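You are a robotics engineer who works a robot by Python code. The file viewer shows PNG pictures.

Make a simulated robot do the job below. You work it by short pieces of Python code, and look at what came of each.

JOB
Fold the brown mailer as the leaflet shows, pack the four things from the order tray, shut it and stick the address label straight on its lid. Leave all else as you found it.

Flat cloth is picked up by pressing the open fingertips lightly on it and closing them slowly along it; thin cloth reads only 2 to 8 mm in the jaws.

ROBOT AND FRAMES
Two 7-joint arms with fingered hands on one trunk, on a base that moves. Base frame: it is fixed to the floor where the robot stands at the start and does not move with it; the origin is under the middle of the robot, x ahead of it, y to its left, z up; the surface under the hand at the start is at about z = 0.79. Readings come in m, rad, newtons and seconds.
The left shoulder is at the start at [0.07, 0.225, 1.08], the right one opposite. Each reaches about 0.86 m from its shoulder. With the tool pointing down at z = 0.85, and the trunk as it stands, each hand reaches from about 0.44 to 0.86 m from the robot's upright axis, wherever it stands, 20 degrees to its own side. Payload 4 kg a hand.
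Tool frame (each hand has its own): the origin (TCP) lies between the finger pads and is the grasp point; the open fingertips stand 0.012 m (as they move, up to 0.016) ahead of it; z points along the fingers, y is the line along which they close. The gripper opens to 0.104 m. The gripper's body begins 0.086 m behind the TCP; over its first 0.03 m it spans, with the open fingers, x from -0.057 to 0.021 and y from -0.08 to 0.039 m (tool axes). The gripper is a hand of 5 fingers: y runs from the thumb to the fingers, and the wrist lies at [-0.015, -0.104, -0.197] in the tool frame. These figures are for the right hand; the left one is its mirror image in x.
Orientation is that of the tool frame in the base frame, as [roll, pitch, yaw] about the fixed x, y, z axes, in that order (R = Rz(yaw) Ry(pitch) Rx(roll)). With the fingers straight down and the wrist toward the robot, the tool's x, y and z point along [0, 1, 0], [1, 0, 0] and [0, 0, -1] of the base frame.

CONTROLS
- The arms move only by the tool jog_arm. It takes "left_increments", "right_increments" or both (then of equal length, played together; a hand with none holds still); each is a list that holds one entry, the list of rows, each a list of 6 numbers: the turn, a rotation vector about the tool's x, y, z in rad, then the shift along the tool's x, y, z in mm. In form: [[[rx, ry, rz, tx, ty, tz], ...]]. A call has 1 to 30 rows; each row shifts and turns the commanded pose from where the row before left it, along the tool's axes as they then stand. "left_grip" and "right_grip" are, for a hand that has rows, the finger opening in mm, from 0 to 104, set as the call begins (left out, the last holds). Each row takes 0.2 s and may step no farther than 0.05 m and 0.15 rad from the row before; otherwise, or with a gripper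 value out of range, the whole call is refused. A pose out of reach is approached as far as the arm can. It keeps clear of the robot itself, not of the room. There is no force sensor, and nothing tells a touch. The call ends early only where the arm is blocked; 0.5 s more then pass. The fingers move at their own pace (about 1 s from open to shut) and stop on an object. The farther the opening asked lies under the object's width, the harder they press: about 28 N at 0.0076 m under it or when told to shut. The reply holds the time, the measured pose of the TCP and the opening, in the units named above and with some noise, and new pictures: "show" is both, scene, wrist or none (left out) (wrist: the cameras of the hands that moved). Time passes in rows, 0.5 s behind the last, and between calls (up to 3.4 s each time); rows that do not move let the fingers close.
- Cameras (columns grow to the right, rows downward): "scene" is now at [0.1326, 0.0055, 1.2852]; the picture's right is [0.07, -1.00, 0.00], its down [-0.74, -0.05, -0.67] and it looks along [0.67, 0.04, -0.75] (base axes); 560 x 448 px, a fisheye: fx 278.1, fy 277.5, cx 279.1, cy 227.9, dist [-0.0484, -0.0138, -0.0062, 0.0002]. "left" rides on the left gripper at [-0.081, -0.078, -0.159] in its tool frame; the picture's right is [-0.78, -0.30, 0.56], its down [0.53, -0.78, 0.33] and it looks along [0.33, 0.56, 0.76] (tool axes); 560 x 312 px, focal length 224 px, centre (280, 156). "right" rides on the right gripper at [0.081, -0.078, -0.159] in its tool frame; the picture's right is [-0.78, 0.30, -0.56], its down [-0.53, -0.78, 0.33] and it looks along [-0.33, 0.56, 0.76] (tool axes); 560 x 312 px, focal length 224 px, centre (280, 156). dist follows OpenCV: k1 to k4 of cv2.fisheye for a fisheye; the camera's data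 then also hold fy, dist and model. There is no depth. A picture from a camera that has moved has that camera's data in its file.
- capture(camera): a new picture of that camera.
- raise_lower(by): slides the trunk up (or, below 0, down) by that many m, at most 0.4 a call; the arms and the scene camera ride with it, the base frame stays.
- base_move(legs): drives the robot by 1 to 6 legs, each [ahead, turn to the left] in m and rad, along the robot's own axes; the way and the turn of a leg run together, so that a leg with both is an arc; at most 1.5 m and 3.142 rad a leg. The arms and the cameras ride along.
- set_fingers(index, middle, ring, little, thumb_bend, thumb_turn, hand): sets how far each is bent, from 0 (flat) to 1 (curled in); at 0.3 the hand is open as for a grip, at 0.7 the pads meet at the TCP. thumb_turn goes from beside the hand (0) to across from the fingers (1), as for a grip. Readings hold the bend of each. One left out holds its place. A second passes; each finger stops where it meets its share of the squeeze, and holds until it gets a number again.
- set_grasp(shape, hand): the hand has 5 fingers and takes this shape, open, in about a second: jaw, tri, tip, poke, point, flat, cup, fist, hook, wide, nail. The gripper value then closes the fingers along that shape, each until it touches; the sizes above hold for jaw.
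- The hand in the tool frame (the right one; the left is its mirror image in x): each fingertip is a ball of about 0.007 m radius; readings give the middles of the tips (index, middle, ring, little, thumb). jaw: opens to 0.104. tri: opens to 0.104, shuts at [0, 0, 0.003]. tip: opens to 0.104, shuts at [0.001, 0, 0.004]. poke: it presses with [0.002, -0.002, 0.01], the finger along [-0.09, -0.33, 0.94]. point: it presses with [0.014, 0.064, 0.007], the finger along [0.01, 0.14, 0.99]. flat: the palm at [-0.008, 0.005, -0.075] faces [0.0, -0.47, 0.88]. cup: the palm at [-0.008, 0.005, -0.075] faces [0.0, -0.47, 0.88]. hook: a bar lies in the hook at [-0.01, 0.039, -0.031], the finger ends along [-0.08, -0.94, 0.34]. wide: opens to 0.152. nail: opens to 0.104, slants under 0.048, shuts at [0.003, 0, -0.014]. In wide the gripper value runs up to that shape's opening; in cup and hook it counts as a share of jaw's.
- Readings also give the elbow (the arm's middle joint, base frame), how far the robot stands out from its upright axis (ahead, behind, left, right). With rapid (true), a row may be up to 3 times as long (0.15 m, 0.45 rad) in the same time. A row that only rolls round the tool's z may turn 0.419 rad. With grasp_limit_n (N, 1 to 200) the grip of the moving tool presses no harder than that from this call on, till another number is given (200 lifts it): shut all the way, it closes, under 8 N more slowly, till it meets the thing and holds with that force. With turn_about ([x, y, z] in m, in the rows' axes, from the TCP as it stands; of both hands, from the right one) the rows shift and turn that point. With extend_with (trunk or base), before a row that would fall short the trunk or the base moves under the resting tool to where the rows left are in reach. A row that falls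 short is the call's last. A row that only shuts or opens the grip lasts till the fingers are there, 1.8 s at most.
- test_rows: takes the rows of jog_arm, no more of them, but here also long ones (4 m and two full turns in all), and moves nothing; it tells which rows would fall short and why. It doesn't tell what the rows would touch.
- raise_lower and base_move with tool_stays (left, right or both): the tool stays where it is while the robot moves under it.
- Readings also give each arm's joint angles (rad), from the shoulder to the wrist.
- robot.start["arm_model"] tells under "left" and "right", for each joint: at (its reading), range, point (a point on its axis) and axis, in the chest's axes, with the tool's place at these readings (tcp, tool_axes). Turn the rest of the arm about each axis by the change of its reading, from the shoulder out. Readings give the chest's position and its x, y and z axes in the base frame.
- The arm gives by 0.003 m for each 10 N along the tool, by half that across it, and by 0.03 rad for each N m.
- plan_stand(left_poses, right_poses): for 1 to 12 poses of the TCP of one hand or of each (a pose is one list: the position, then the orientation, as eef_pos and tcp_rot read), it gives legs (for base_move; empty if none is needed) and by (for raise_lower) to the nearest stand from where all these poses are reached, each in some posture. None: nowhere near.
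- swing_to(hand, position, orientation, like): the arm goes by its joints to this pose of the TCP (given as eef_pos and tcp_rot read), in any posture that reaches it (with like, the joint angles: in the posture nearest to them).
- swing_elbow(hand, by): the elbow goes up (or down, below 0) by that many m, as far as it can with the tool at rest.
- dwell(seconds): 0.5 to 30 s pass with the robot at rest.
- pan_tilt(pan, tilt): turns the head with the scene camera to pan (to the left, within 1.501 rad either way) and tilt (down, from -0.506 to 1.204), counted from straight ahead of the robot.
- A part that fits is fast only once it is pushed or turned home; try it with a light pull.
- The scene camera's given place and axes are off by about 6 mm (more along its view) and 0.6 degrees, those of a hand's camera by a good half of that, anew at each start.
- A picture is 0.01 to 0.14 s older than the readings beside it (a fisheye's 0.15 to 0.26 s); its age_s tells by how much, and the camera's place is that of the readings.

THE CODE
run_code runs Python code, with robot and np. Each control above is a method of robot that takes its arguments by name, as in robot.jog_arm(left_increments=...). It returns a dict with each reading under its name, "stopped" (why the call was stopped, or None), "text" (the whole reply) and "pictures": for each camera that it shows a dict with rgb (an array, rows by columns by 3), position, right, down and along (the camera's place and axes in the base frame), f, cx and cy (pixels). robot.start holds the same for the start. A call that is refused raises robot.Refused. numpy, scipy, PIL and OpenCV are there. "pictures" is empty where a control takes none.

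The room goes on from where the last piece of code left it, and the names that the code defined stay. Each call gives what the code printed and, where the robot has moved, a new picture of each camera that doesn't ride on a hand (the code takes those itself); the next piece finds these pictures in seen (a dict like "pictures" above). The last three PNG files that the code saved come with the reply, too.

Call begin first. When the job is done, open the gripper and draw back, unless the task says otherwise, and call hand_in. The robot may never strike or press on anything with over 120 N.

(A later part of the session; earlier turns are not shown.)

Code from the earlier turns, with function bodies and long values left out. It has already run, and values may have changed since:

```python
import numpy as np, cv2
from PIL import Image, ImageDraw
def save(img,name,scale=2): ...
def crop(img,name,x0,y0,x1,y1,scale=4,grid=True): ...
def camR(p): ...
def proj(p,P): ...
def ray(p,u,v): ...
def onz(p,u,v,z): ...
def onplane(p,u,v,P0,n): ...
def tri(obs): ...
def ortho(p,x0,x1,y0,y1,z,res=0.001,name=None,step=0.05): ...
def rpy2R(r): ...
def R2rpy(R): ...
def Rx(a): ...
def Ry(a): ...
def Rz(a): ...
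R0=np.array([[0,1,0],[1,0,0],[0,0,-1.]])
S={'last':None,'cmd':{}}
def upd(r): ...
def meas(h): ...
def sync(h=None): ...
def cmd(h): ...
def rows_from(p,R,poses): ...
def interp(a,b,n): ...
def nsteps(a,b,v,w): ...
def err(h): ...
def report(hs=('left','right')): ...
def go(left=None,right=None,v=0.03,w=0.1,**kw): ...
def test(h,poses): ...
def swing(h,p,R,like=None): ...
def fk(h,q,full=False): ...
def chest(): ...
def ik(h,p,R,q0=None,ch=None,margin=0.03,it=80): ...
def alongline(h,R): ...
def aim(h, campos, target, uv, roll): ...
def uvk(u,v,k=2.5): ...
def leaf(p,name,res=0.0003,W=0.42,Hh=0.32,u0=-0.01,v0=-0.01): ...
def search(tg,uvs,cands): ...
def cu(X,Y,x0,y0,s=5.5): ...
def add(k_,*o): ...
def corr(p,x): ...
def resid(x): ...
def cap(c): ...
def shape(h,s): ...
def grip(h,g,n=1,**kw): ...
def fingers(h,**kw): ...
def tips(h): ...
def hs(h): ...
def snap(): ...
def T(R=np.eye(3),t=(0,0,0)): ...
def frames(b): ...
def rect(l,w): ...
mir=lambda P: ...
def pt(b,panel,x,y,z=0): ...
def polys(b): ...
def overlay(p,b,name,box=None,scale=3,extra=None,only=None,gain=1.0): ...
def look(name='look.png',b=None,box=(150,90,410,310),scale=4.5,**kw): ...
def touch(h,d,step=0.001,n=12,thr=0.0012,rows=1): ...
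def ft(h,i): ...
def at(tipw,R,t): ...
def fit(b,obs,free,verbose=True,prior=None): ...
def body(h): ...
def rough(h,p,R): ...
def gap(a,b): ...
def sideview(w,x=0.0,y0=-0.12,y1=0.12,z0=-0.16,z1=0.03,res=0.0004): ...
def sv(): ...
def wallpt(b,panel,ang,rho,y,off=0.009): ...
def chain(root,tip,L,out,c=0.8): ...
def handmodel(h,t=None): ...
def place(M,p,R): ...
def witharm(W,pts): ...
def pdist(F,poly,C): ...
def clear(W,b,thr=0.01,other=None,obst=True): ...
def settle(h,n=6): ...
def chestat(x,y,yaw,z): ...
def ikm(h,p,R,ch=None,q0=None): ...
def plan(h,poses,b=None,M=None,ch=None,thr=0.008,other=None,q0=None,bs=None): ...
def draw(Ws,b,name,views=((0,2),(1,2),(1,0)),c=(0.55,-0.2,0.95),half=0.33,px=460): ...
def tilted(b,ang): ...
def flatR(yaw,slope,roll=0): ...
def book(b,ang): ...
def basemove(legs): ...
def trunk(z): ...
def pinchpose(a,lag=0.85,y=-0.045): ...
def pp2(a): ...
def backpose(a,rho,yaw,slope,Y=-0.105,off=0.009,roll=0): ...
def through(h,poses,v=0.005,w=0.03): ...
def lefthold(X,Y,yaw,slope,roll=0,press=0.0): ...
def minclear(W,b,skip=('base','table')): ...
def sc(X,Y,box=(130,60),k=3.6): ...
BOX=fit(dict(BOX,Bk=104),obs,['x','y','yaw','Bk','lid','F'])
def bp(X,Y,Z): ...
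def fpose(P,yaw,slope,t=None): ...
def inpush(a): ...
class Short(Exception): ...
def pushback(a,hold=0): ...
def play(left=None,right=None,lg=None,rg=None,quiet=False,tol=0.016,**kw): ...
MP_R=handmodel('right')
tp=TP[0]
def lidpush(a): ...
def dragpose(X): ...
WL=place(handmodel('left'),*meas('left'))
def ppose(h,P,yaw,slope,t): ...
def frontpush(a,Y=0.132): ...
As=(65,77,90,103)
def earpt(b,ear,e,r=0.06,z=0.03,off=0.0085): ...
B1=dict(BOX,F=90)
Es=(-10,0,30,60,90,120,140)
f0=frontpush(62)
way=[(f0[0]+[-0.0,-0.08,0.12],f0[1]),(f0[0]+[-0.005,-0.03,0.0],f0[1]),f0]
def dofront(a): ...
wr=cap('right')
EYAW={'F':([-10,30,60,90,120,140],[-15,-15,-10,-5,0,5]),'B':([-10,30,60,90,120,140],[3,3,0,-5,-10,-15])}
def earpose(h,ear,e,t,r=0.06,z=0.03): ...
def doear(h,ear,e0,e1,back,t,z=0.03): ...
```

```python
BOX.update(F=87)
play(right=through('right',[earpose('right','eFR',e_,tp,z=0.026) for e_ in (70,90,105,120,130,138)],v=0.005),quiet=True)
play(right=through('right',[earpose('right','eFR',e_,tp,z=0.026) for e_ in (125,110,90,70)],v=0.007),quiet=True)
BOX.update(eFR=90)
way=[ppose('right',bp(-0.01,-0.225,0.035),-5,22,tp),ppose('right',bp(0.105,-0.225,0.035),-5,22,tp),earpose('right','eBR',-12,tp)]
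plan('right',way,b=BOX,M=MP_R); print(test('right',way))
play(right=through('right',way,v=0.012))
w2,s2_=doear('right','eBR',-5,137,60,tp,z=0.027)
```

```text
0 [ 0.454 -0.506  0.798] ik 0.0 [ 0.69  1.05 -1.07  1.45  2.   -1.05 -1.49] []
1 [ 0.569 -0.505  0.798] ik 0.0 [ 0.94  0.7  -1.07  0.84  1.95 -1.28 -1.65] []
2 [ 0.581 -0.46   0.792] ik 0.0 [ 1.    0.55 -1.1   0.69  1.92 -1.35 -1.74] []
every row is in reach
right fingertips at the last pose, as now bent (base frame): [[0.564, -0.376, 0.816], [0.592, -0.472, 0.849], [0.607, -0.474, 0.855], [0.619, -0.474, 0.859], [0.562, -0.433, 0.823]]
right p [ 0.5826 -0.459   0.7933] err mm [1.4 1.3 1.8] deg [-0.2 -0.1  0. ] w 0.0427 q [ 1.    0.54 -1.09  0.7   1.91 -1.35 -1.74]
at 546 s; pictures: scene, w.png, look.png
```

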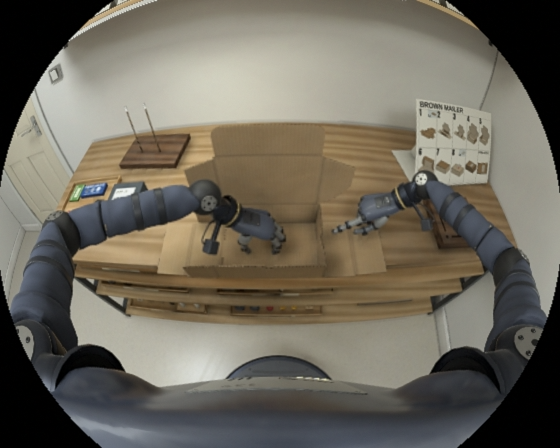

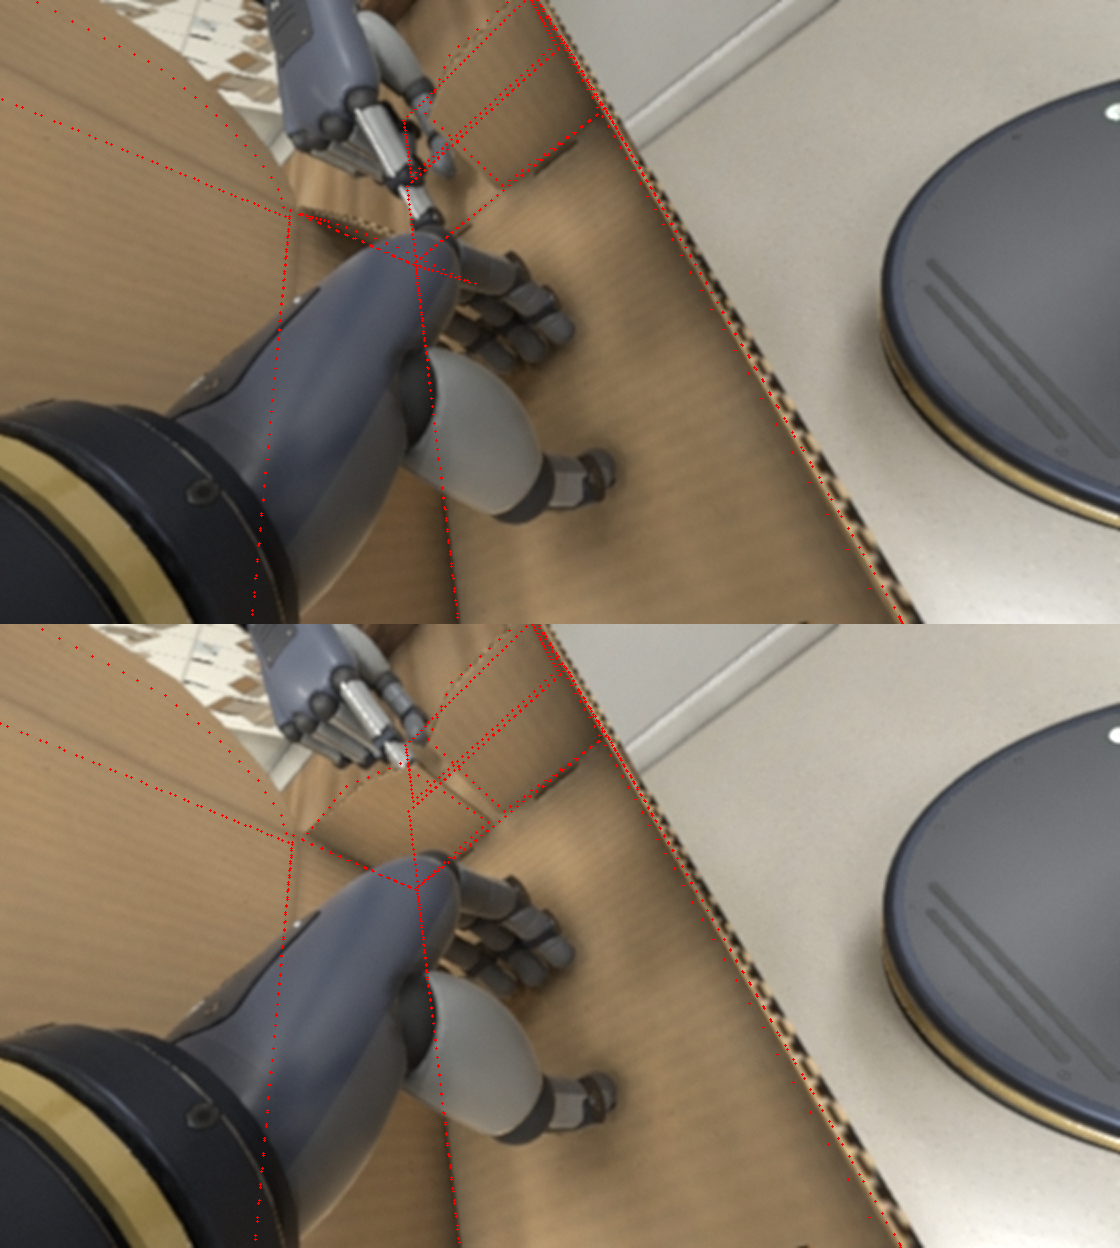

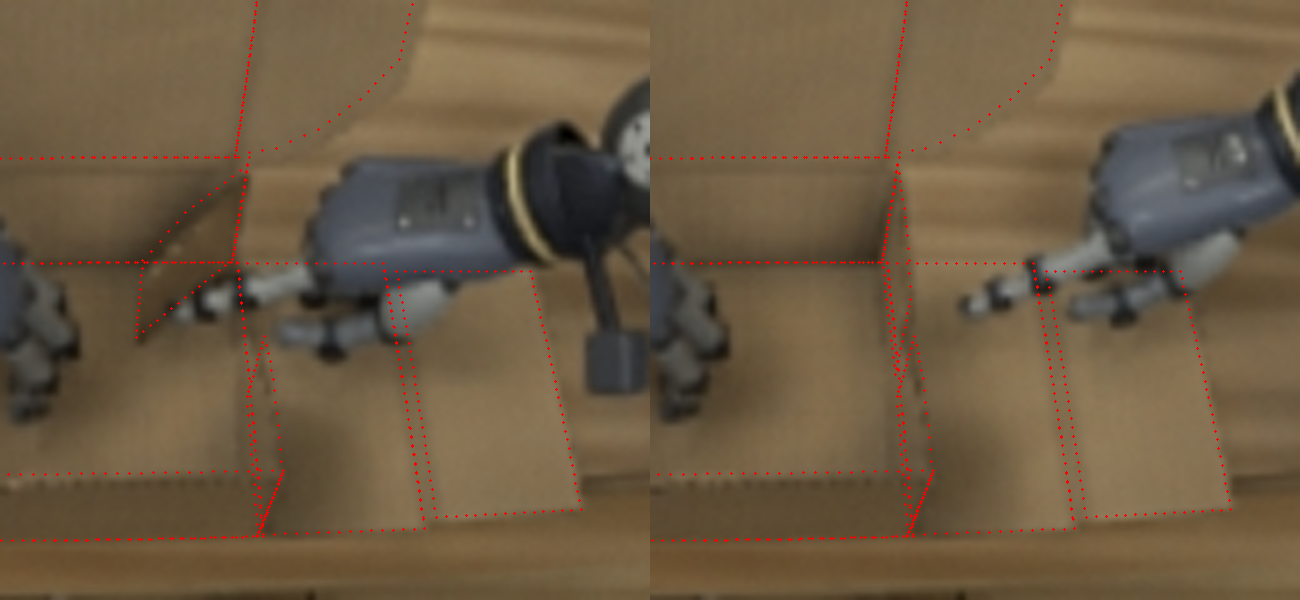

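```python
BOX.update(F=85,Bk=89,eBR=90)
p,R=cmd('right'); pl,Rl=cmd('left')
go(right=(p+[-0.03,-0.05,0.13],R),left=(pl+[0,0,0.02],Rl),v=0.015)
go(left=(pl+[-0.01,0.02,0.13],Rl),v=0.02)
go(left=([0.42,0.10,0.95],flatR(-80,22)),v=0.025)
shape('right','jaw'); grip('right',50); settle('right')
shape('left','point'); settle('left'); fingers('left',index=0.05); settle('left'); hs('left')
TPL=np.array(S['last']['left_fingertips']); MP_L=handmodel('left'); tpl=TPL[0]
RRh=Rz(88+BOX['yaw'])@R0; c0=bp(-0.012,-0.025,0)
plan('right',[(np.r_[c0[:2],z_],RRh) for z_ in (0.93,0.80)],b=BOX)
go(right=(np.r_[c0[:2],0.93],RRh),v=0.025); go(right=(np.r_[c0[:2],0.812],RRh),v=0.015); go(right=(np.r_[c0[:2],0.798],RRh),v=0.003); print(tips('right')[:,2])
WR=place(handmodel('right'),*meas('right'))
Es=(-15,0,30,60,90,120,138)
for ear in ('eFL','eBL'):
    print(ear); plan('left',[earpose('left',ear,e_,tpl,z=0.027) for e_ in Es],bs=[dict(BOX,**{ear:max(0,e_)}) for e_ in Es],M=MP_L,other=WR,thr=0.02 if ear=='eBL' else 0.008)
wr=cap('right'); overlay(wr,BOX,'w.png',scale=2.5);
```

```text
left p [ 0.4471 -0.1657  0.8187] err mm [-1.1  0.9  1.7] deg [ 0.3 -0.1  0.1] w 0.0497 q [ 1.13  0.65 -1.61  1.7   1.54 -0.75 -0.61]
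right p [ 0.4805 -0.4911  0.9239] err mm [2.6 0.9 0.6] deg [-0.1 -0.1  0.3] w 0.0426 q [ 0.96  1.08 -1.06  1.55  2.02 -1.27 -1.31]
left p [ 0.4353 -0.1462  0.9288] err mm [-2.9  0.4  1.8] deg [ 0.3 -0.1  0.1] w 0.0497 q [ 1.29  0.78 -1.52  1.91  1.62 -0.92 -0.49]
left p [0.4179 0.1015 0.9499] err mm [-2.1  1.5 -0.1] deg [-0.  -0.2 -0.3] w 0.0497 q [ 1.16  1.41 -1.37  1.84  2.16 -1.03 -1.23]
fingers 0.0457 [0.06, 1.0, 1.0, 1.0, 0.99, 0.87] 
   [[-0.0111, 0.0909, -0.0189], [0.01, -0.0074, -0.0571], [0.0245, -0.0099, -0.0625], [0.037, -0.0098, -0.066], [-0.0193, 0.0312, -0.0265]]
0 [ 0.447 -0.217  0.93 ] ik 0.0 [ 1.13  0.57 -1.3   1.81  1.47 -1.07 -0.43] []
1 [ 0.447 -0.217  0.8  ] ik 0.0 [ 0.94  0.52 -1.4   1.61  1.38 -0.88 -0.62] [(-4.2, 'middletip', 'base'), (-3.8, 'indextip', 'base'), (-3.8, 'thumbtip', 'base'), (-1.7, 'middletip', 'table'), (-1.3, 'indextip', 'table'), (-1.3, 'thumbtip', 'table'), (-0.8, 'ringtip', 'base')]
right p [ 0.4467 -0.2182  0.9292] err mm [-0.  -1.1 -0.8] deg [-0.2 -0.2 -0.1] w 0.0505 q [ 1.1   0.56 -1.26  1.81  1.45 -1.1  -0.43]
right p [ 0.4473 -0.2161  0.8125] err mm [0.6 1.  0.5] deg [-0.2 -0.2 -0. ] w 0.0505 q [ 0.93  0.52 -1.35  1.63  1.36 -0.92 -0.6 ]
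right p [ 0.4486 -0.2145  0.8045] err mm [1.9 2.6 6.5] deg [ 0.3 -0.4  0. ] w 0.0498 q [ 0.92  0.52 -1.35  1.61  1.36 -0.91 -0.62]
[0.8004 0.8006 0.8041 0.8173 0.8014]
eFL
0 [0.336 0.076 0.788] ik 0.0 [ 0.83  1.39 -1.59  1.9   2.15 -0.5  -1.45] []
1 [0.351 0.08  0.789] ik 0.0 [ 0.85  1.37 -1.58  1.86  2.17 -0.54 -1.46] [(-0.3, 'index', 'eFL'), (-0.0, 'indextip', 'eFL')]
2 [0.382 0.077 0.792] ik 0.0 [ 0.89  1.3  -1.56  1.78  2.16 -0.59 -1.41] [(-0.0, 'indextip', 'eFL'), (1.9, 'index', 'eFL')]
3 [0.415 0.059 0.794] ik 0.0 [ 0.94  1.19 -1.54  1.68  2.14 -0.7  -1.42] [(0.0, 'indextip', 'eFL'), (3.4, 'index', 'eFL')]
4 [0.435 0.03  0.795] ik 0.0 [ 0.99  1.08 -1.54  1.61  2.11 -0.77 -1.41] [(-0.0, 'indextip', 'eFL'), (4.1, 'index', 'eFL')]
5 [ 0.44  -0.001  0.795] ik 0.0 [ 1.01  1.   -1.55  1.59  2.07 -0.8  -1.4 ] [(-0.0, 'indextip', 'eFL'), (4.0, 'index', 'eFL')]
6 [ 0.437 -0.019  0.794] ik 0.0 [ 1.02  0.95 -1.56  1.58  2.06 -0.84 -1.42] [(0.0, 'indextip', 'eFL'), (3.5, 'index', 'eFL')]
eBL
0 [0.578 0.078 0.79 ] ik 0.0 [ 1.09  0.6  -1.4   0.6   2.21 -1.32 -1.87] [(15.1, 'index', 'eBL'), (15.2, 'indextip', 'eBL'), (19.6, 'flange', 'printer'), (19.6, 'thumb', 'table')]
1 [0.563 0.082 0.79 ] ik 0.0 [ 1.07  0.68 -1.4   0.74  2.21 -1.28 -1.83] [(-0.1, 'index', 'eBL'), (0.0, 'indextip', 'eBL'), (16.9, 'flange', 'printer'), (18.4, 'thumb', 'iL'), (19.9, 'thumb', 'table')]
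2 [0.532 0.078 0.791] ik 0.0 [ 1.03  0.8  -1.41  0.99  2.2  -1.19 -1.75] [(-0.0, 'indextip', 'eBL'), (2.1, 'index', 'eBL'), (17.9, 'thumb', 'iL'), (18.9, 'indextip', 'sL'), (19.7, 'thumbtip', 'iL')]
3 [0.502 0.059 0.791] ik 0.0 [ 1.    0.91 -1.43  1.23  2.17 -1.04 -1.62] [(-0.0, 'indextip', 'eBL'), (3.6, 'index', 'eBL'), (18.4, 'thumb', 'iL'), (19.3, 'indextip', 'sL')]
4 [0.482 0.031 0.791] ik 0.0 [ 0.98  0.96 -1.46  1.41  2.12 -0.87 -1.45] [(-0.0, 'indextip', 'eBL'), (4.1, 'index', 'eBL'), (18.6, 'thumb', 'pL'), (18.6, 'thumb', 'sL'), (19.3, 'thumb', 'iL'), (19.5, 'indextip', 'sL')]
5 [ 0.479 -0.     0.791] ik 0.0 [ 0.99  0.96 -1.5   1.52  2.04 -0.73 -1.26] [(0.0, 'indextip', 'eBL'), (3.8, 'index', 'eBL'), (18.5, 'thumb', 'sL'), (19.5, 'indextip', 'base')]
6 [ 0.482 -0.017  0.791] ik 0.0 [ 1.01  0.95 -1.54  1.56  1.96 -0.64 -1.12] [(0.0, 'indextip', 'eBL'), (3.3, 'index', 'eBL'), (18.3, 'thumb', 'sL'), (19.3, 'indextip', 'base')]
at 567 s; pictures: scene, w.png
```

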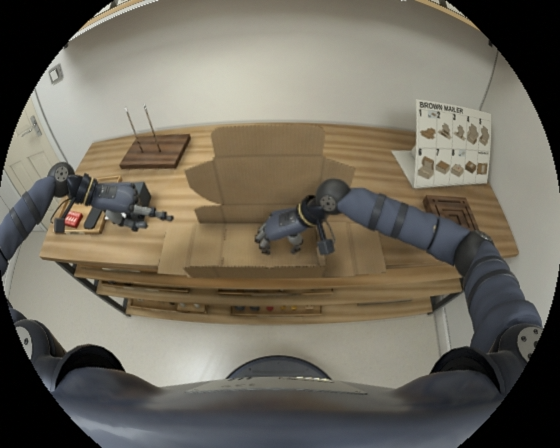

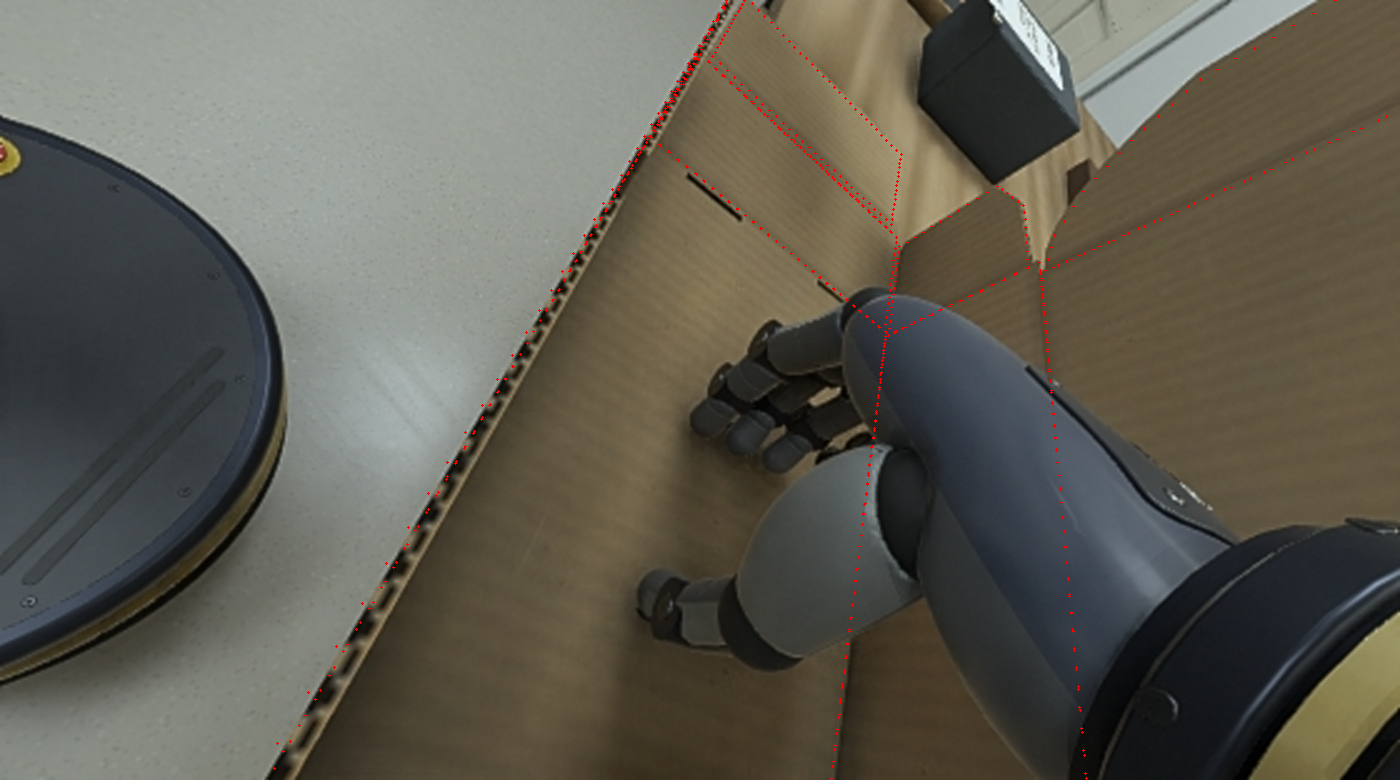

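```python
BOX.update(F=86)
e0=earpose('left','eFL',-18,tpl,z=0.027)
way=[(e0[0]+[0,0.03,0.12],e0[1]),(e0[0]+[0,0.02,0.0],e0[1]),e0]
print(test('left',way))
play(left=through('left',way,v=0.02,w=0.08))
w2,s2_=doear('left','eFL',-8,137,60,tpl,z=0.027)
BOX.update(eFL=90)
wayB=[ppose('left',bp(-0.01,0.22,0.035),-5,28,tpl),ppose('left',bp(0.05,0.22,0.035),-5,28,tpl),ppose('left',bp(0.103,0.22,0.035),-5,28,tpl),earpose('left','eBL',-12,tpl,z=0.027)]
plan('left',wayB,b=BOX,M=MP_L,thr=0.015); print(test('left',wayB))
```

```text
every row is in reach
left fingertips at the last pose, as now bent (base frame): [[0.345, -0.013, 0.818], [0.338, 0.09, 0.846], [0.352, 0.098, 0.852], [0.363, 0.101, 0.855], [0.322, 0.043, 0.82]]
left p [0.3292 0.0757 0.7902] err mm [-4.4  1.1  1.9] deg [ 0.5 -0.1 -0.3] w 0.0458 q [ 0.85  1.4  -1.62  1.92  2.13 -0.48 -1.44]
0 [0.449 0.119 0.808] ik 0.0 [ 1.1   1.15 -1.6   1.49  2.14 -0.92 -1.51] []
1 [0.509 0.12  0.808] ik 0.0 [ 1.13  0.99 -1.57  1.22  2.18 -1.02 -1.56] []
2 [0.562 0.12  0.808] ik 0.0 [ 1.16  0.81 -1.55  0.91  2.22 -1.14 -1.65] []
3 [0.575 0.079 0.79 ] ik 0.0 [ 1.12  0.62 -1.5   0.64  2.29 -1.29 -1.87] [(12.2, 'index', 'eBL'), (12.3, 'indextip', 'eBL')]
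every row is in reach
left fingertips at the last pose, as now bent (base frame): [[0.573, -0.003, 0.836], [0.584, 0.091, 0.847], [0.599, 0.094, 0.853], [0.611, 0.094, 0.856], [0.554, 0.051, 0.821]]
at 586 s; pictures: scene, w.png, look.png
```

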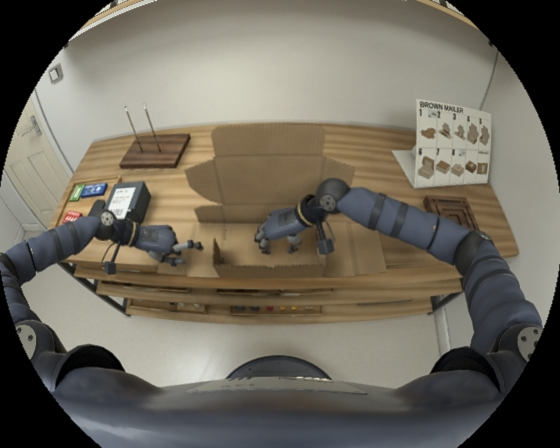

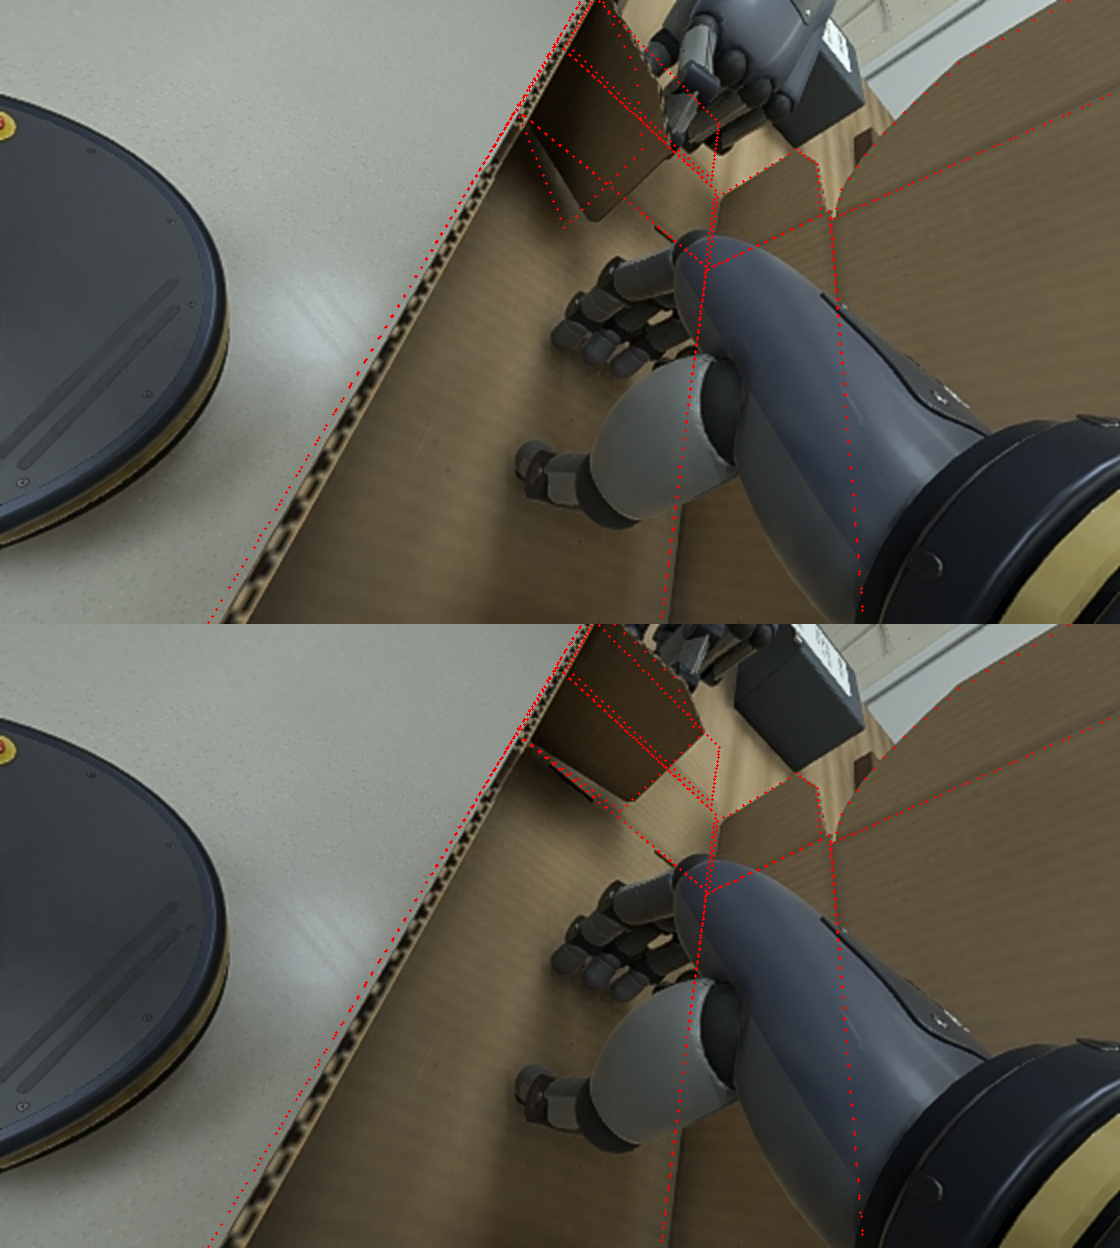

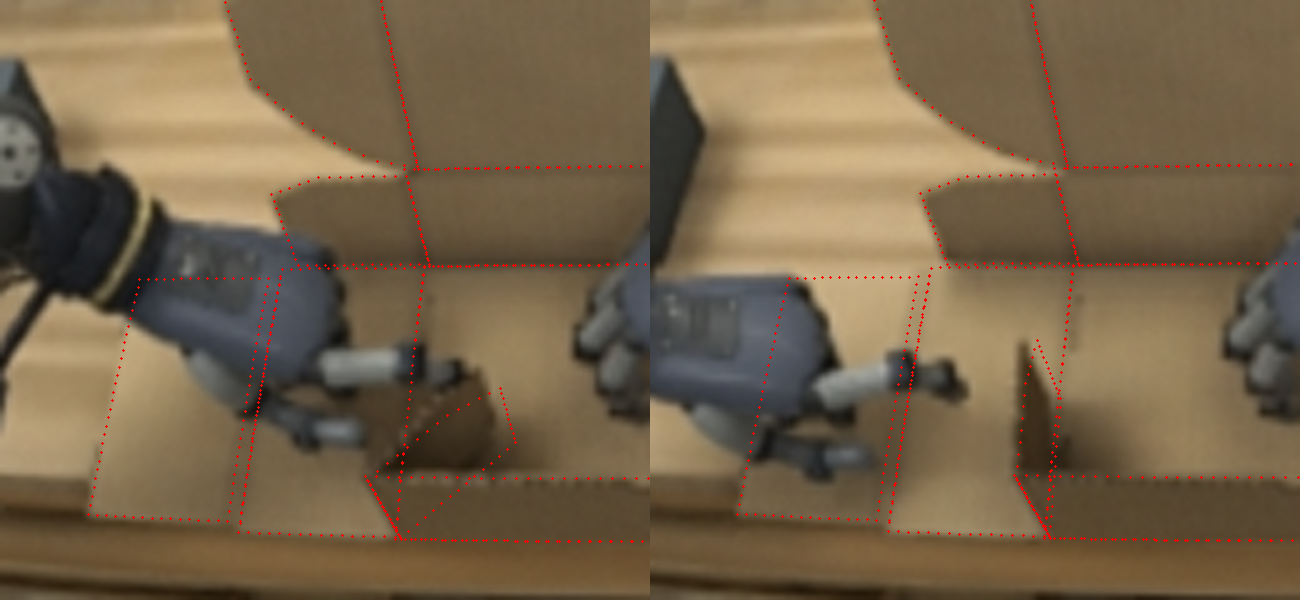

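```python
import inspect
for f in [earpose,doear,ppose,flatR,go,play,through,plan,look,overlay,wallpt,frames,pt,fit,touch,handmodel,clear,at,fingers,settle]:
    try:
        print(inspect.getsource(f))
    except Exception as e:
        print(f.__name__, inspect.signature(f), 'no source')
print(BOX)
report()
look()
```

```text
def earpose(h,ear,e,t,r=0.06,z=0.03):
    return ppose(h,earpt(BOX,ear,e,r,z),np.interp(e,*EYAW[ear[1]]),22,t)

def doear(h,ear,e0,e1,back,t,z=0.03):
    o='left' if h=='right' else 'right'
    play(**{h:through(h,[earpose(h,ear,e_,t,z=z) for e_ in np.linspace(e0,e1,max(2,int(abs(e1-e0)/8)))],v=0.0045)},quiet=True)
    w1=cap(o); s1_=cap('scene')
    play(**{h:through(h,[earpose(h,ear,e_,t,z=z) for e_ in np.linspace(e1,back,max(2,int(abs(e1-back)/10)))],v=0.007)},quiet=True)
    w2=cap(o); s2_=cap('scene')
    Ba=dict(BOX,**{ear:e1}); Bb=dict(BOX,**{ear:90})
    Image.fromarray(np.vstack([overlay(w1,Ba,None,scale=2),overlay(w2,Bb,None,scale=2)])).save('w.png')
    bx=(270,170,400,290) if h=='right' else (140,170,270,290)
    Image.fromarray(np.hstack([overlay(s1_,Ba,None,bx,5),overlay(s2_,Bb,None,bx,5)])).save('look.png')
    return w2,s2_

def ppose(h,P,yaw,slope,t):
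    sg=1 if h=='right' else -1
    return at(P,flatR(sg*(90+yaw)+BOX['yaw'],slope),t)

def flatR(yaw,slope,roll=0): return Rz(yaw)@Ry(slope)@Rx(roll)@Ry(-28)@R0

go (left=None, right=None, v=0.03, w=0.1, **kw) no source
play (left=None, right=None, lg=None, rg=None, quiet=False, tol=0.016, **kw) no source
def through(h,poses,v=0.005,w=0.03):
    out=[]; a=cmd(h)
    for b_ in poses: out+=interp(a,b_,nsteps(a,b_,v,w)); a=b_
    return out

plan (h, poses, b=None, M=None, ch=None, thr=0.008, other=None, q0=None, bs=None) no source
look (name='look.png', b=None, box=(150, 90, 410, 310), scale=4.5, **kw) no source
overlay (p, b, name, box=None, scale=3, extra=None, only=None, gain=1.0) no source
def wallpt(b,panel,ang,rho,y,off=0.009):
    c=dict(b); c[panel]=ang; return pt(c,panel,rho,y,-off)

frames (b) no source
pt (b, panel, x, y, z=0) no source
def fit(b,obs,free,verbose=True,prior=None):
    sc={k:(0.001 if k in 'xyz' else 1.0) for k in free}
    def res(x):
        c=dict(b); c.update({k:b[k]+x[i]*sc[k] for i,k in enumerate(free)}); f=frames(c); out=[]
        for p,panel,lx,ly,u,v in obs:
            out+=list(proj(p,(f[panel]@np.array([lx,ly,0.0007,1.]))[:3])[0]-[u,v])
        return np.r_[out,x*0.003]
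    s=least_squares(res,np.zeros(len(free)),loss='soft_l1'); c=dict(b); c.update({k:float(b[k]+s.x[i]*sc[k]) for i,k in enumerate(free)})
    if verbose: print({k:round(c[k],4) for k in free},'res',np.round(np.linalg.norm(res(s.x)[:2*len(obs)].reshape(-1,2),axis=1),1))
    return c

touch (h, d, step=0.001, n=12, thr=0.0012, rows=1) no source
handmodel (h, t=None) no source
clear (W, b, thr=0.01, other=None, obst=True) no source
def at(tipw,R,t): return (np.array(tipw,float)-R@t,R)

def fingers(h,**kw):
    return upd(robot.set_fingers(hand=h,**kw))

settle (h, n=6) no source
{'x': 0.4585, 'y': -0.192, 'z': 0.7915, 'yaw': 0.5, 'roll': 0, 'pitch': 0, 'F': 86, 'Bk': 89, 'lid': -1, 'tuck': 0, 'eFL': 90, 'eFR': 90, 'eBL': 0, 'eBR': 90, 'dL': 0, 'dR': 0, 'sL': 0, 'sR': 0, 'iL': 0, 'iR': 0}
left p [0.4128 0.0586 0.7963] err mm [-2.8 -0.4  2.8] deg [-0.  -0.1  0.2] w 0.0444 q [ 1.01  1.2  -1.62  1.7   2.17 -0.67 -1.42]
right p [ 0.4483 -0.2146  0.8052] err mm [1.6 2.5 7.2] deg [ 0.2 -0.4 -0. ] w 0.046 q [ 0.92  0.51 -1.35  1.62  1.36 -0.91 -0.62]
at 586 s; pictures: look.png
```

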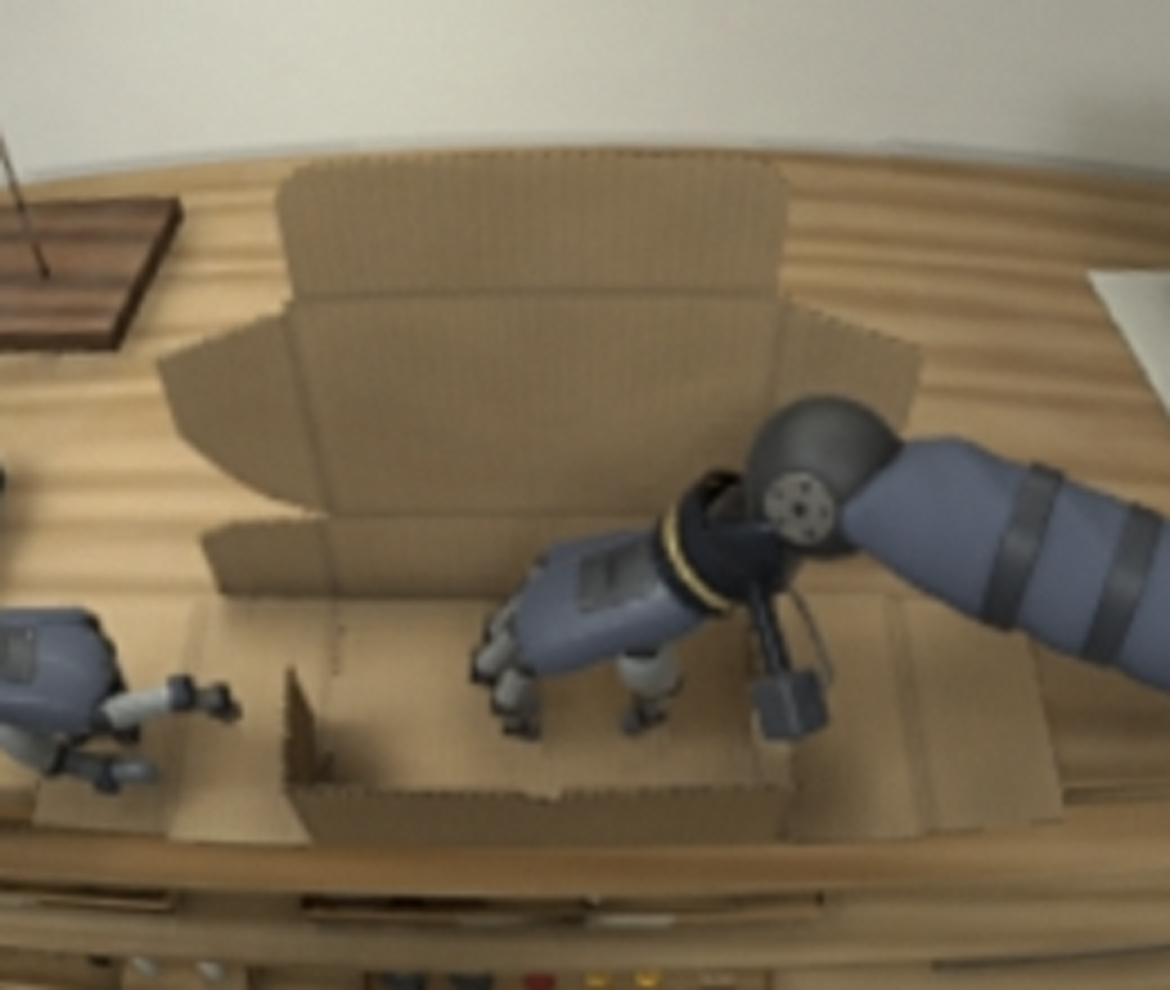

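```python
print(EYAW, tpl, tp)
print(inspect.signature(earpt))
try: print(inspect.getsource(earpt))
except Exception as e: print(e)
ps=[earpose('left','eFL',e,tpl) for e in (60,90,110,130,140,146)]
bs=[dict(BOX,eFL=max(e,85)) for e in (60,90,110,130,140,146)]
plan('left',ps,bs=bs,M=MP_L)
print(len(wayB)); print([np.round(p,3) for p,R in wayB])
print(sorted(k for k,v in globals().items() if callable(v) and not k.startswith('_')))
```

```text
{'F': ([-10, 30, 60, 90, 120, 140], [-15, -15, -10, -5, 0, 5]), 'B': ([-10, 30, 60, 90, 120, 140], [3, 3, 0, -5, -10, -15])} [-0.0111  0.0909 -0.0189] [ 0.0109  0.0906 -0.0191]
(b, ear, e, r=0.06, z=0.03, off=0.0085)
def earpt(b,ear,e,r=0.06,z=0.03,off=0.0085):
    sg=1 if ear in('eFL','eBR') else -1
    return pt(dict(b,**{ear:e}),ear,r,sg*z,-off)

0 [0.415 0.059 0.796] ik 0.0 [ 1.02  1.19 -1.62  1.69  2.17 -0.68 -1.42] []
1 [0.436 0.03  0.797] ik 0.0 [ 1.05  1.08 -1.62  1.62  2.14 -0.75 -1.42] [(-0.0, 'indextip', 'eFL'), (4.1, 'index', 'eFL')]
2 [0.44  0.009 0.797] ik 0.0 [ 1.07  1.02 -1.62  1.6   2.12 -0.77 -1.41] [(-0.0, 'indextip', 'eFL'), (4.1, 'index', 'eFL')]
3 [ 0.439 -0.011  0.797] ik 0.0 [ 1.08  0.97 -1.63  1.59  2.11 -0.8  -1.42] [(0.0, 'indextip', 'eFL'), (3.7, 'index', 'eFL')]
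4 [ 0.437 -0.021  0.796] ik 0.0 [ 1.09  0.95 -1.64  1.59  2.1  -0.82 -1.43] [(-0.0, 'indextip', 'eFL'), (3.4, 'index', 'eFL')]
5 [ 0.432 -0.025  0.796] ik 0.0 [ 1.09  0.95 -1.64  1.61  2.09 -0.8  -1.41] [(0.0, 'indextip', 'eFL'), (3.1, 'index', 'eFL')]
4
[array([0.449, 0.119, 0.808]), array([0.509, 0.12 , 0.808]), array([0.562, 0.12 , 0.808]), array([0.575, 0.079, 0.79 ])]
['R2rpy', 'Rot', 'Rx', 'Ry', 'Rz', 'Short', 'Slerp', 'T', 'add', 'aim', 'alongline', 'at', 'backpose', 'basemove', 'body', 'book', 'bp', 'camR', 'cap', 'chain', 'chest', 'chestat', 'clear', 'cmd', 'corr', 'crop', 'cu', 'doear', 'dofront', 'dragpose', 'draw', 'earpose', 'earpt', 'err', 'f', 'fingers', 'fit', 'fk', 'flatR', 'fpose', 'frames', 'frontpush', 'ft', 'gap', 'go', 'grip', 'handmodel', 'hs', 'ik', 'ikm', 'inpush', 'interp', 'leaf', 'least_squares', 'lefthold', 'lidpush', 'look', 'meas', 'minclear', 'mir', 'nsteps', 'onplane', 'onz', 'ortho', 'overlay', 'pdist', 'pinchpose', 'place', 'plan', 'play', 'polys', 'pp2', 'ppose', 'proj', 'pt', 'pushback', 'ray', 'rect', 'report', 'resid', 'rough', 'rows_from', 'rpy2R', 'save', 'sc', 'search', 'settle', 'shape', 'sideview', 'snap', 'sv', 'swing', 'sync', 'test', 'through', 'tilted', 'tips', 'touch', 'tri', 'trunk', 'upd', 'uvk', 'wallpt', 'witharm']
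at 586 s; pictures: none, as the robot has not moved
```

```python
w2,s2=doear('left','eFL',60,146,55,tpl)
report()
```

```text
left p [0.4091 0.0629 0.7966] err mm [-1.5 -0.   0.4] deg [-0.2 -0.  -0.2] w 0.0447 q [ 0.99  1.21 -1.61  1.7   2.17 -0.67 -1.43]
right p [ 0.4484 -0.2147  0.8053] err mm [1.7 2.4 7.3] deg [ 0.2 -0.4 -0.1] w 0.0457 q [ 0.92  0.51 -1.35  1.61  1.36 -0.91 -0.62]
at 595 s; pictures: scene, w.png, look.png
```

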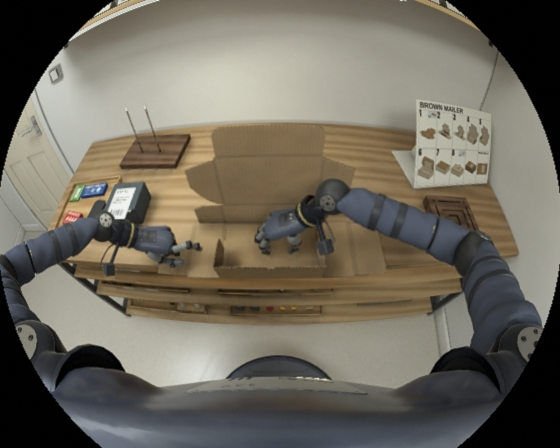

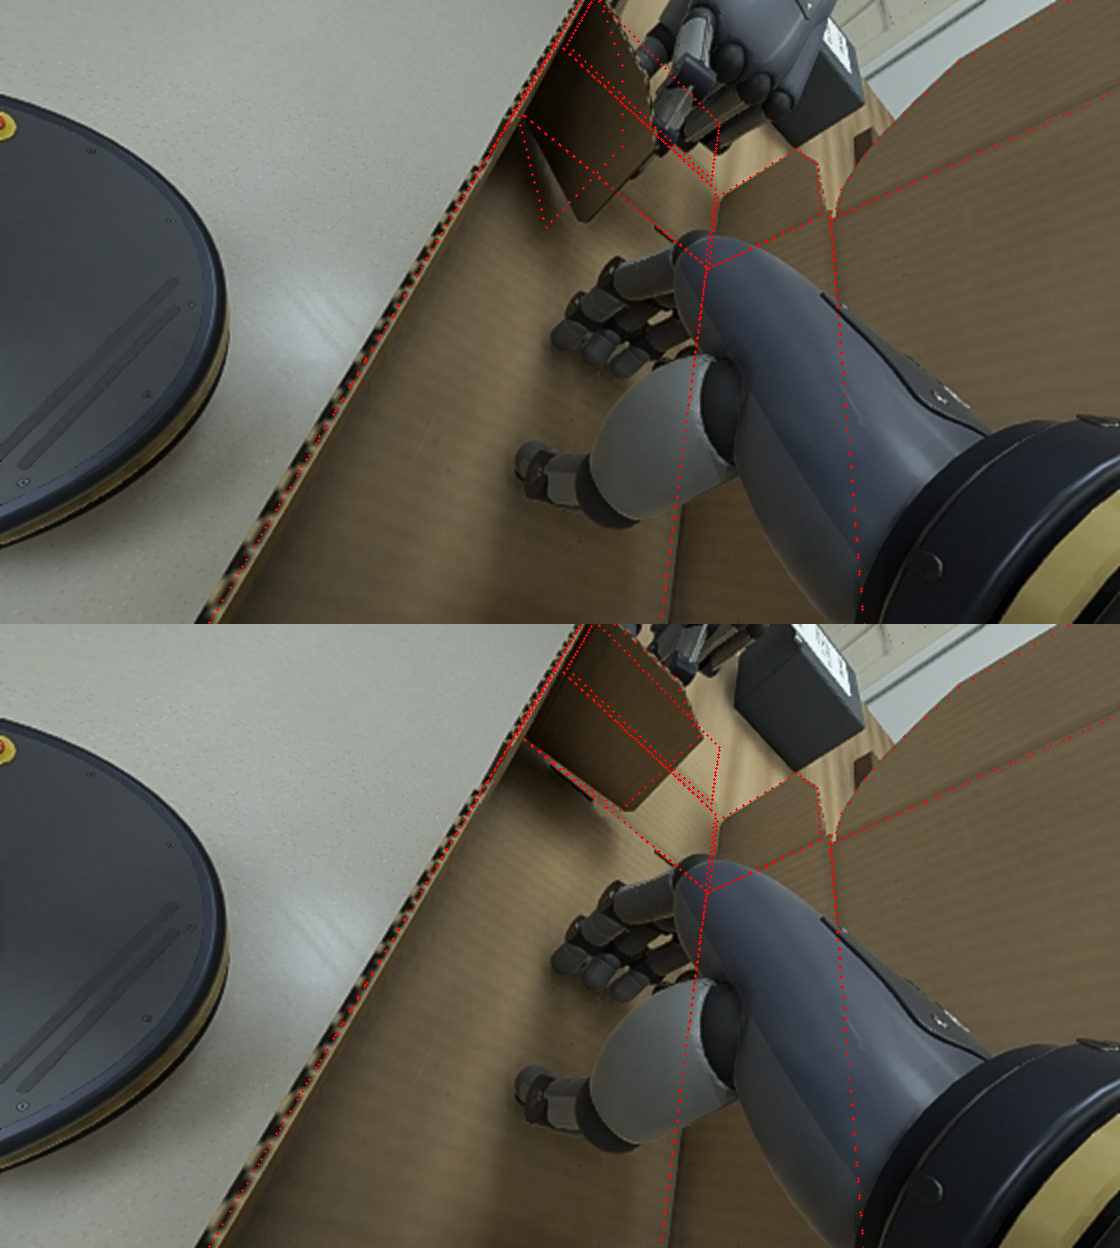

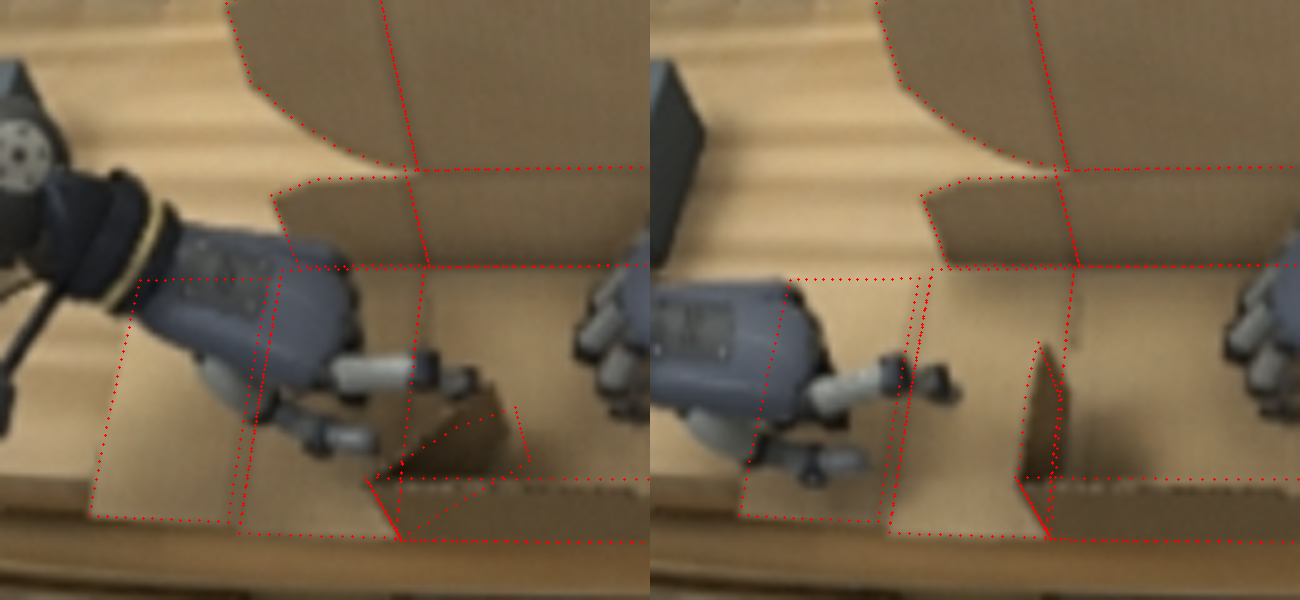

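```python
BOX['eFL']=93
plan('left',wayB,M=MP_L)
play(left=through('left',wayB,v=0.015,w=0.06))
s=cap('scene'); w=cap('right')
look(box=(140,150,290,290),scale=7,b=BOX)
save(w,'w.png',2) if False else overlay(w,BOX,'w.png',scale=2)
```

```text
0 [0.449 0.119 0.808] ik 0.0 [ 1.09  1.15 -1.59  1.48  2.14 -0.92 -1.51] []
1 [0.509 0.12  0.808] ik 0.0 [ 1.12  0.98 -1.56  1.22  2.18 -1.03 -1.57] []
2 [0.562 0.12  0.808] ik 0.0 [ 1.15  0.8  -1.54  0.9   2.21 -1.14 -1.65] []
3 [0.575 0.079 0.79 ] ik 0.0 [ 1.12  0.61 -1.49  0.62  2.29 -1.3  -1.88] []
left p [0.573  0.0795 0.7918] err mm [-2.1  0.8  2. ] deg [ 0.2 -0.2  0.2] w 0.0447 q [ 1.1   0.63 -1.45  0.67  2.24 -1.29 -1.85]
at 599 s; pictures: scene, look.png, w.png
```

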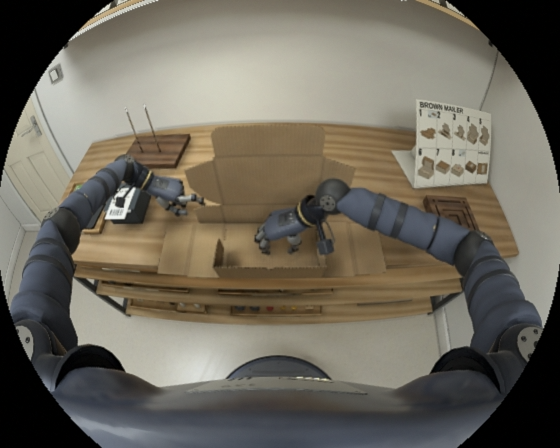

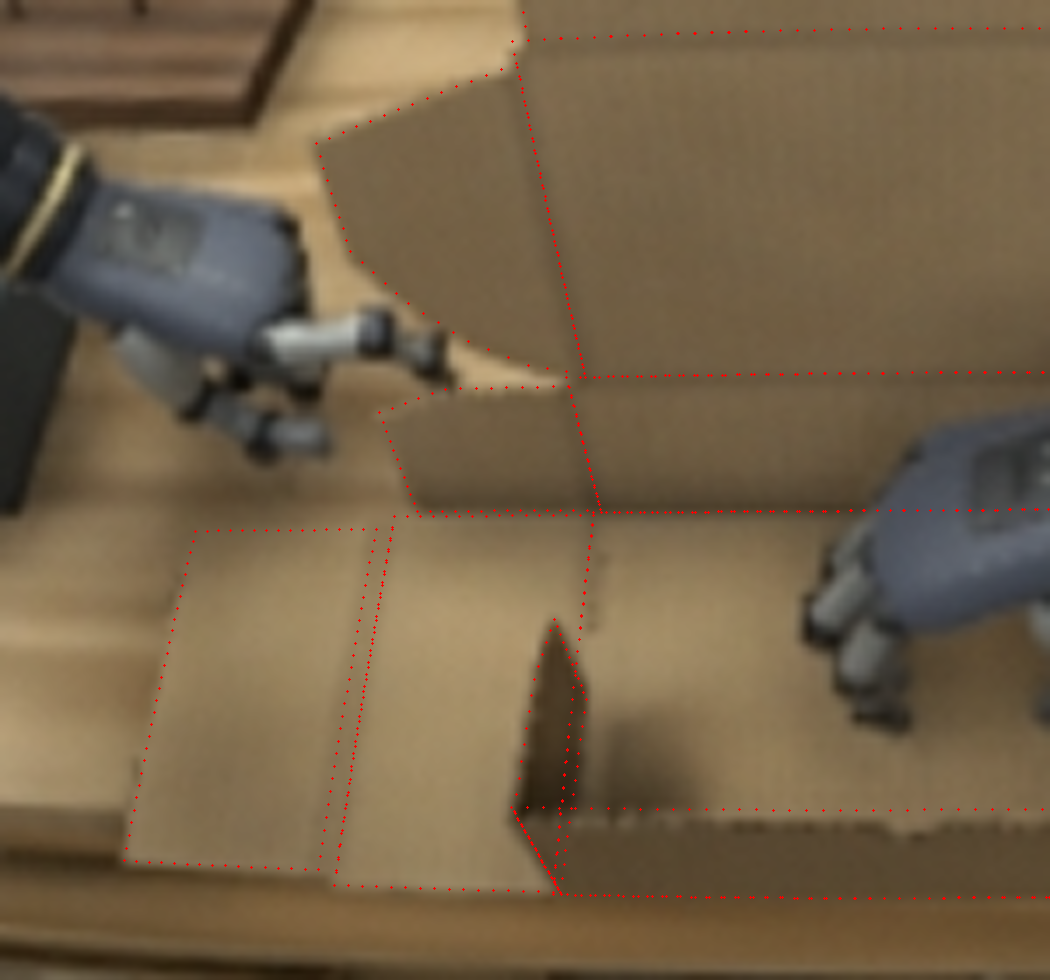

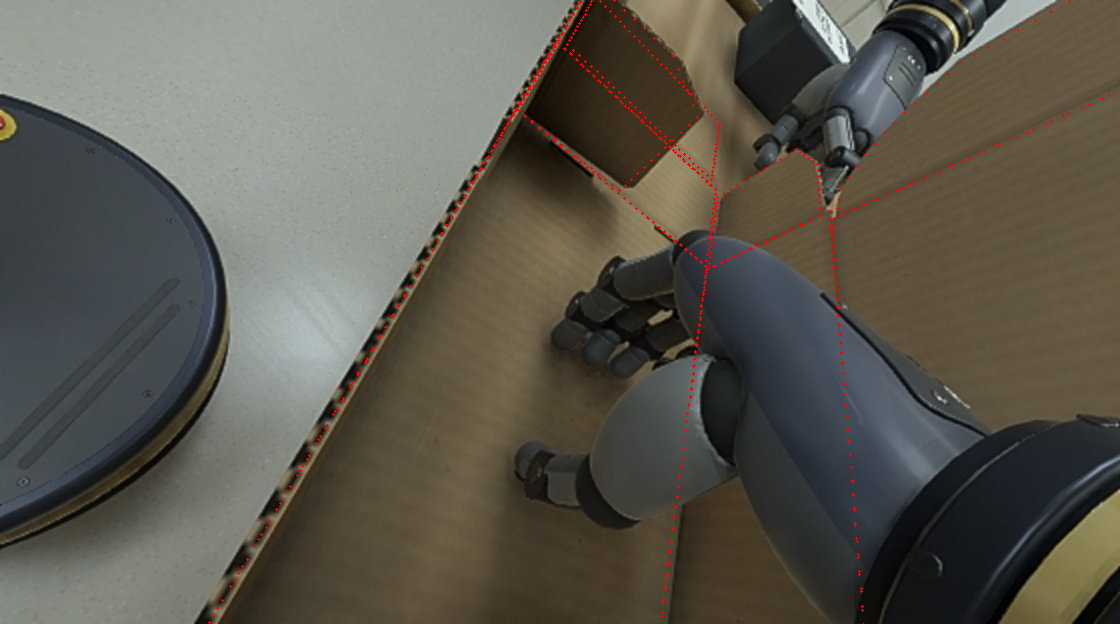

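```python
es=(-5,15,30,60,90,110,130,140)
plan('left',[earpose('left','eBL',e,tpl,z=0.027) for e in es],bs=[dict(BOX,eBL=max(e,0)) for e in es],M=MP_L)
w2,s2=doear('left','eBL',-5,140,60,tpl,z=0.027)
report()
```

```text
0 [0.568 0.081 0.79 ] ik 0.0 [ 1.1   0.65 -1.45  0.7   2.25 -1.28 -1.84] [(5.1, 'index', 'eBL'), (5.2, 'indextip', 'eBL')]
1 [0.547 0.082 0.79 ] ik 0.0 [ 1.07  0.75 -1.45  0.87  2.24 -1.22 -1.79] [(-0.0, 'indextip', 'eBL'), (1.1, 'index', 'eBL')]
2 [0.532 0.078 0.791] ik 0.0 [ 1.06  0.8  -1.46  0.99  2.23 -1.17 -1.76] [(-0.0, 'indextip', 'eBL'), (2.1, 'index', 'eBL')]
3 [0.502 0.059 0.791] ik 0.0 [ 1.03  0.91 -1.48  1.23  2.21 -1.02 -1.63] [(-0.0, 'indextip', 'eBL'), (3.6, 'index', 'eBL')]
4 [0.482 0.031 0.791] ik 0.0 [ 1.01  0.96 -1.51  1.42  2.15 -0.85 -1.46] [(-0.0, 'indextip', 'eBL'), (4.1, 'index', 'eBL')]
5 [0.478 0.01  0.791] ik 0.0 [ 1.02  0.96 -1.54  1.49  2.1  -0.75 -1.34] [(0.0, 'indextip', 'eBL'), (4.0, 'index', 'eBL')]
6 [ 0.48  -0.01   0.791] ik 0.0 [ 1.04  0.95 -1.58  1.54  2.03 -0.65 -1.19] [(0.0, 'indextip', 'eBL'), (3.5, 'index', 'eBL')]
7 [ 0.482 -0.019  0.791] ik 0.0 [ 1.05  0.94 -1.61  1.57  1.99 -0.6  -1.11] [(0.0, 'indextip', 'eBL'), (3.2, 'index', 'eBL')]
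left p [0.5007 0.0593 0.7933] err mm [-1.5  0.1  2.3] deg [-0.2  0.2 -0.2] w 0.0443 q [ 1.06  0.92 -1.52  1.24  2.24 -1.01 -1.64]
right p [ 0.4484 -0.2148  0.8053] err mm [1.7 2.3 7.3] deg [ 0.1 -0.4 -0. ] w 0.046 q [ 0.92  0.51 -1.35  1.61  1.36 -0.91 -0.62]
at 613 s; pictures: scene, w.png, look.png
```

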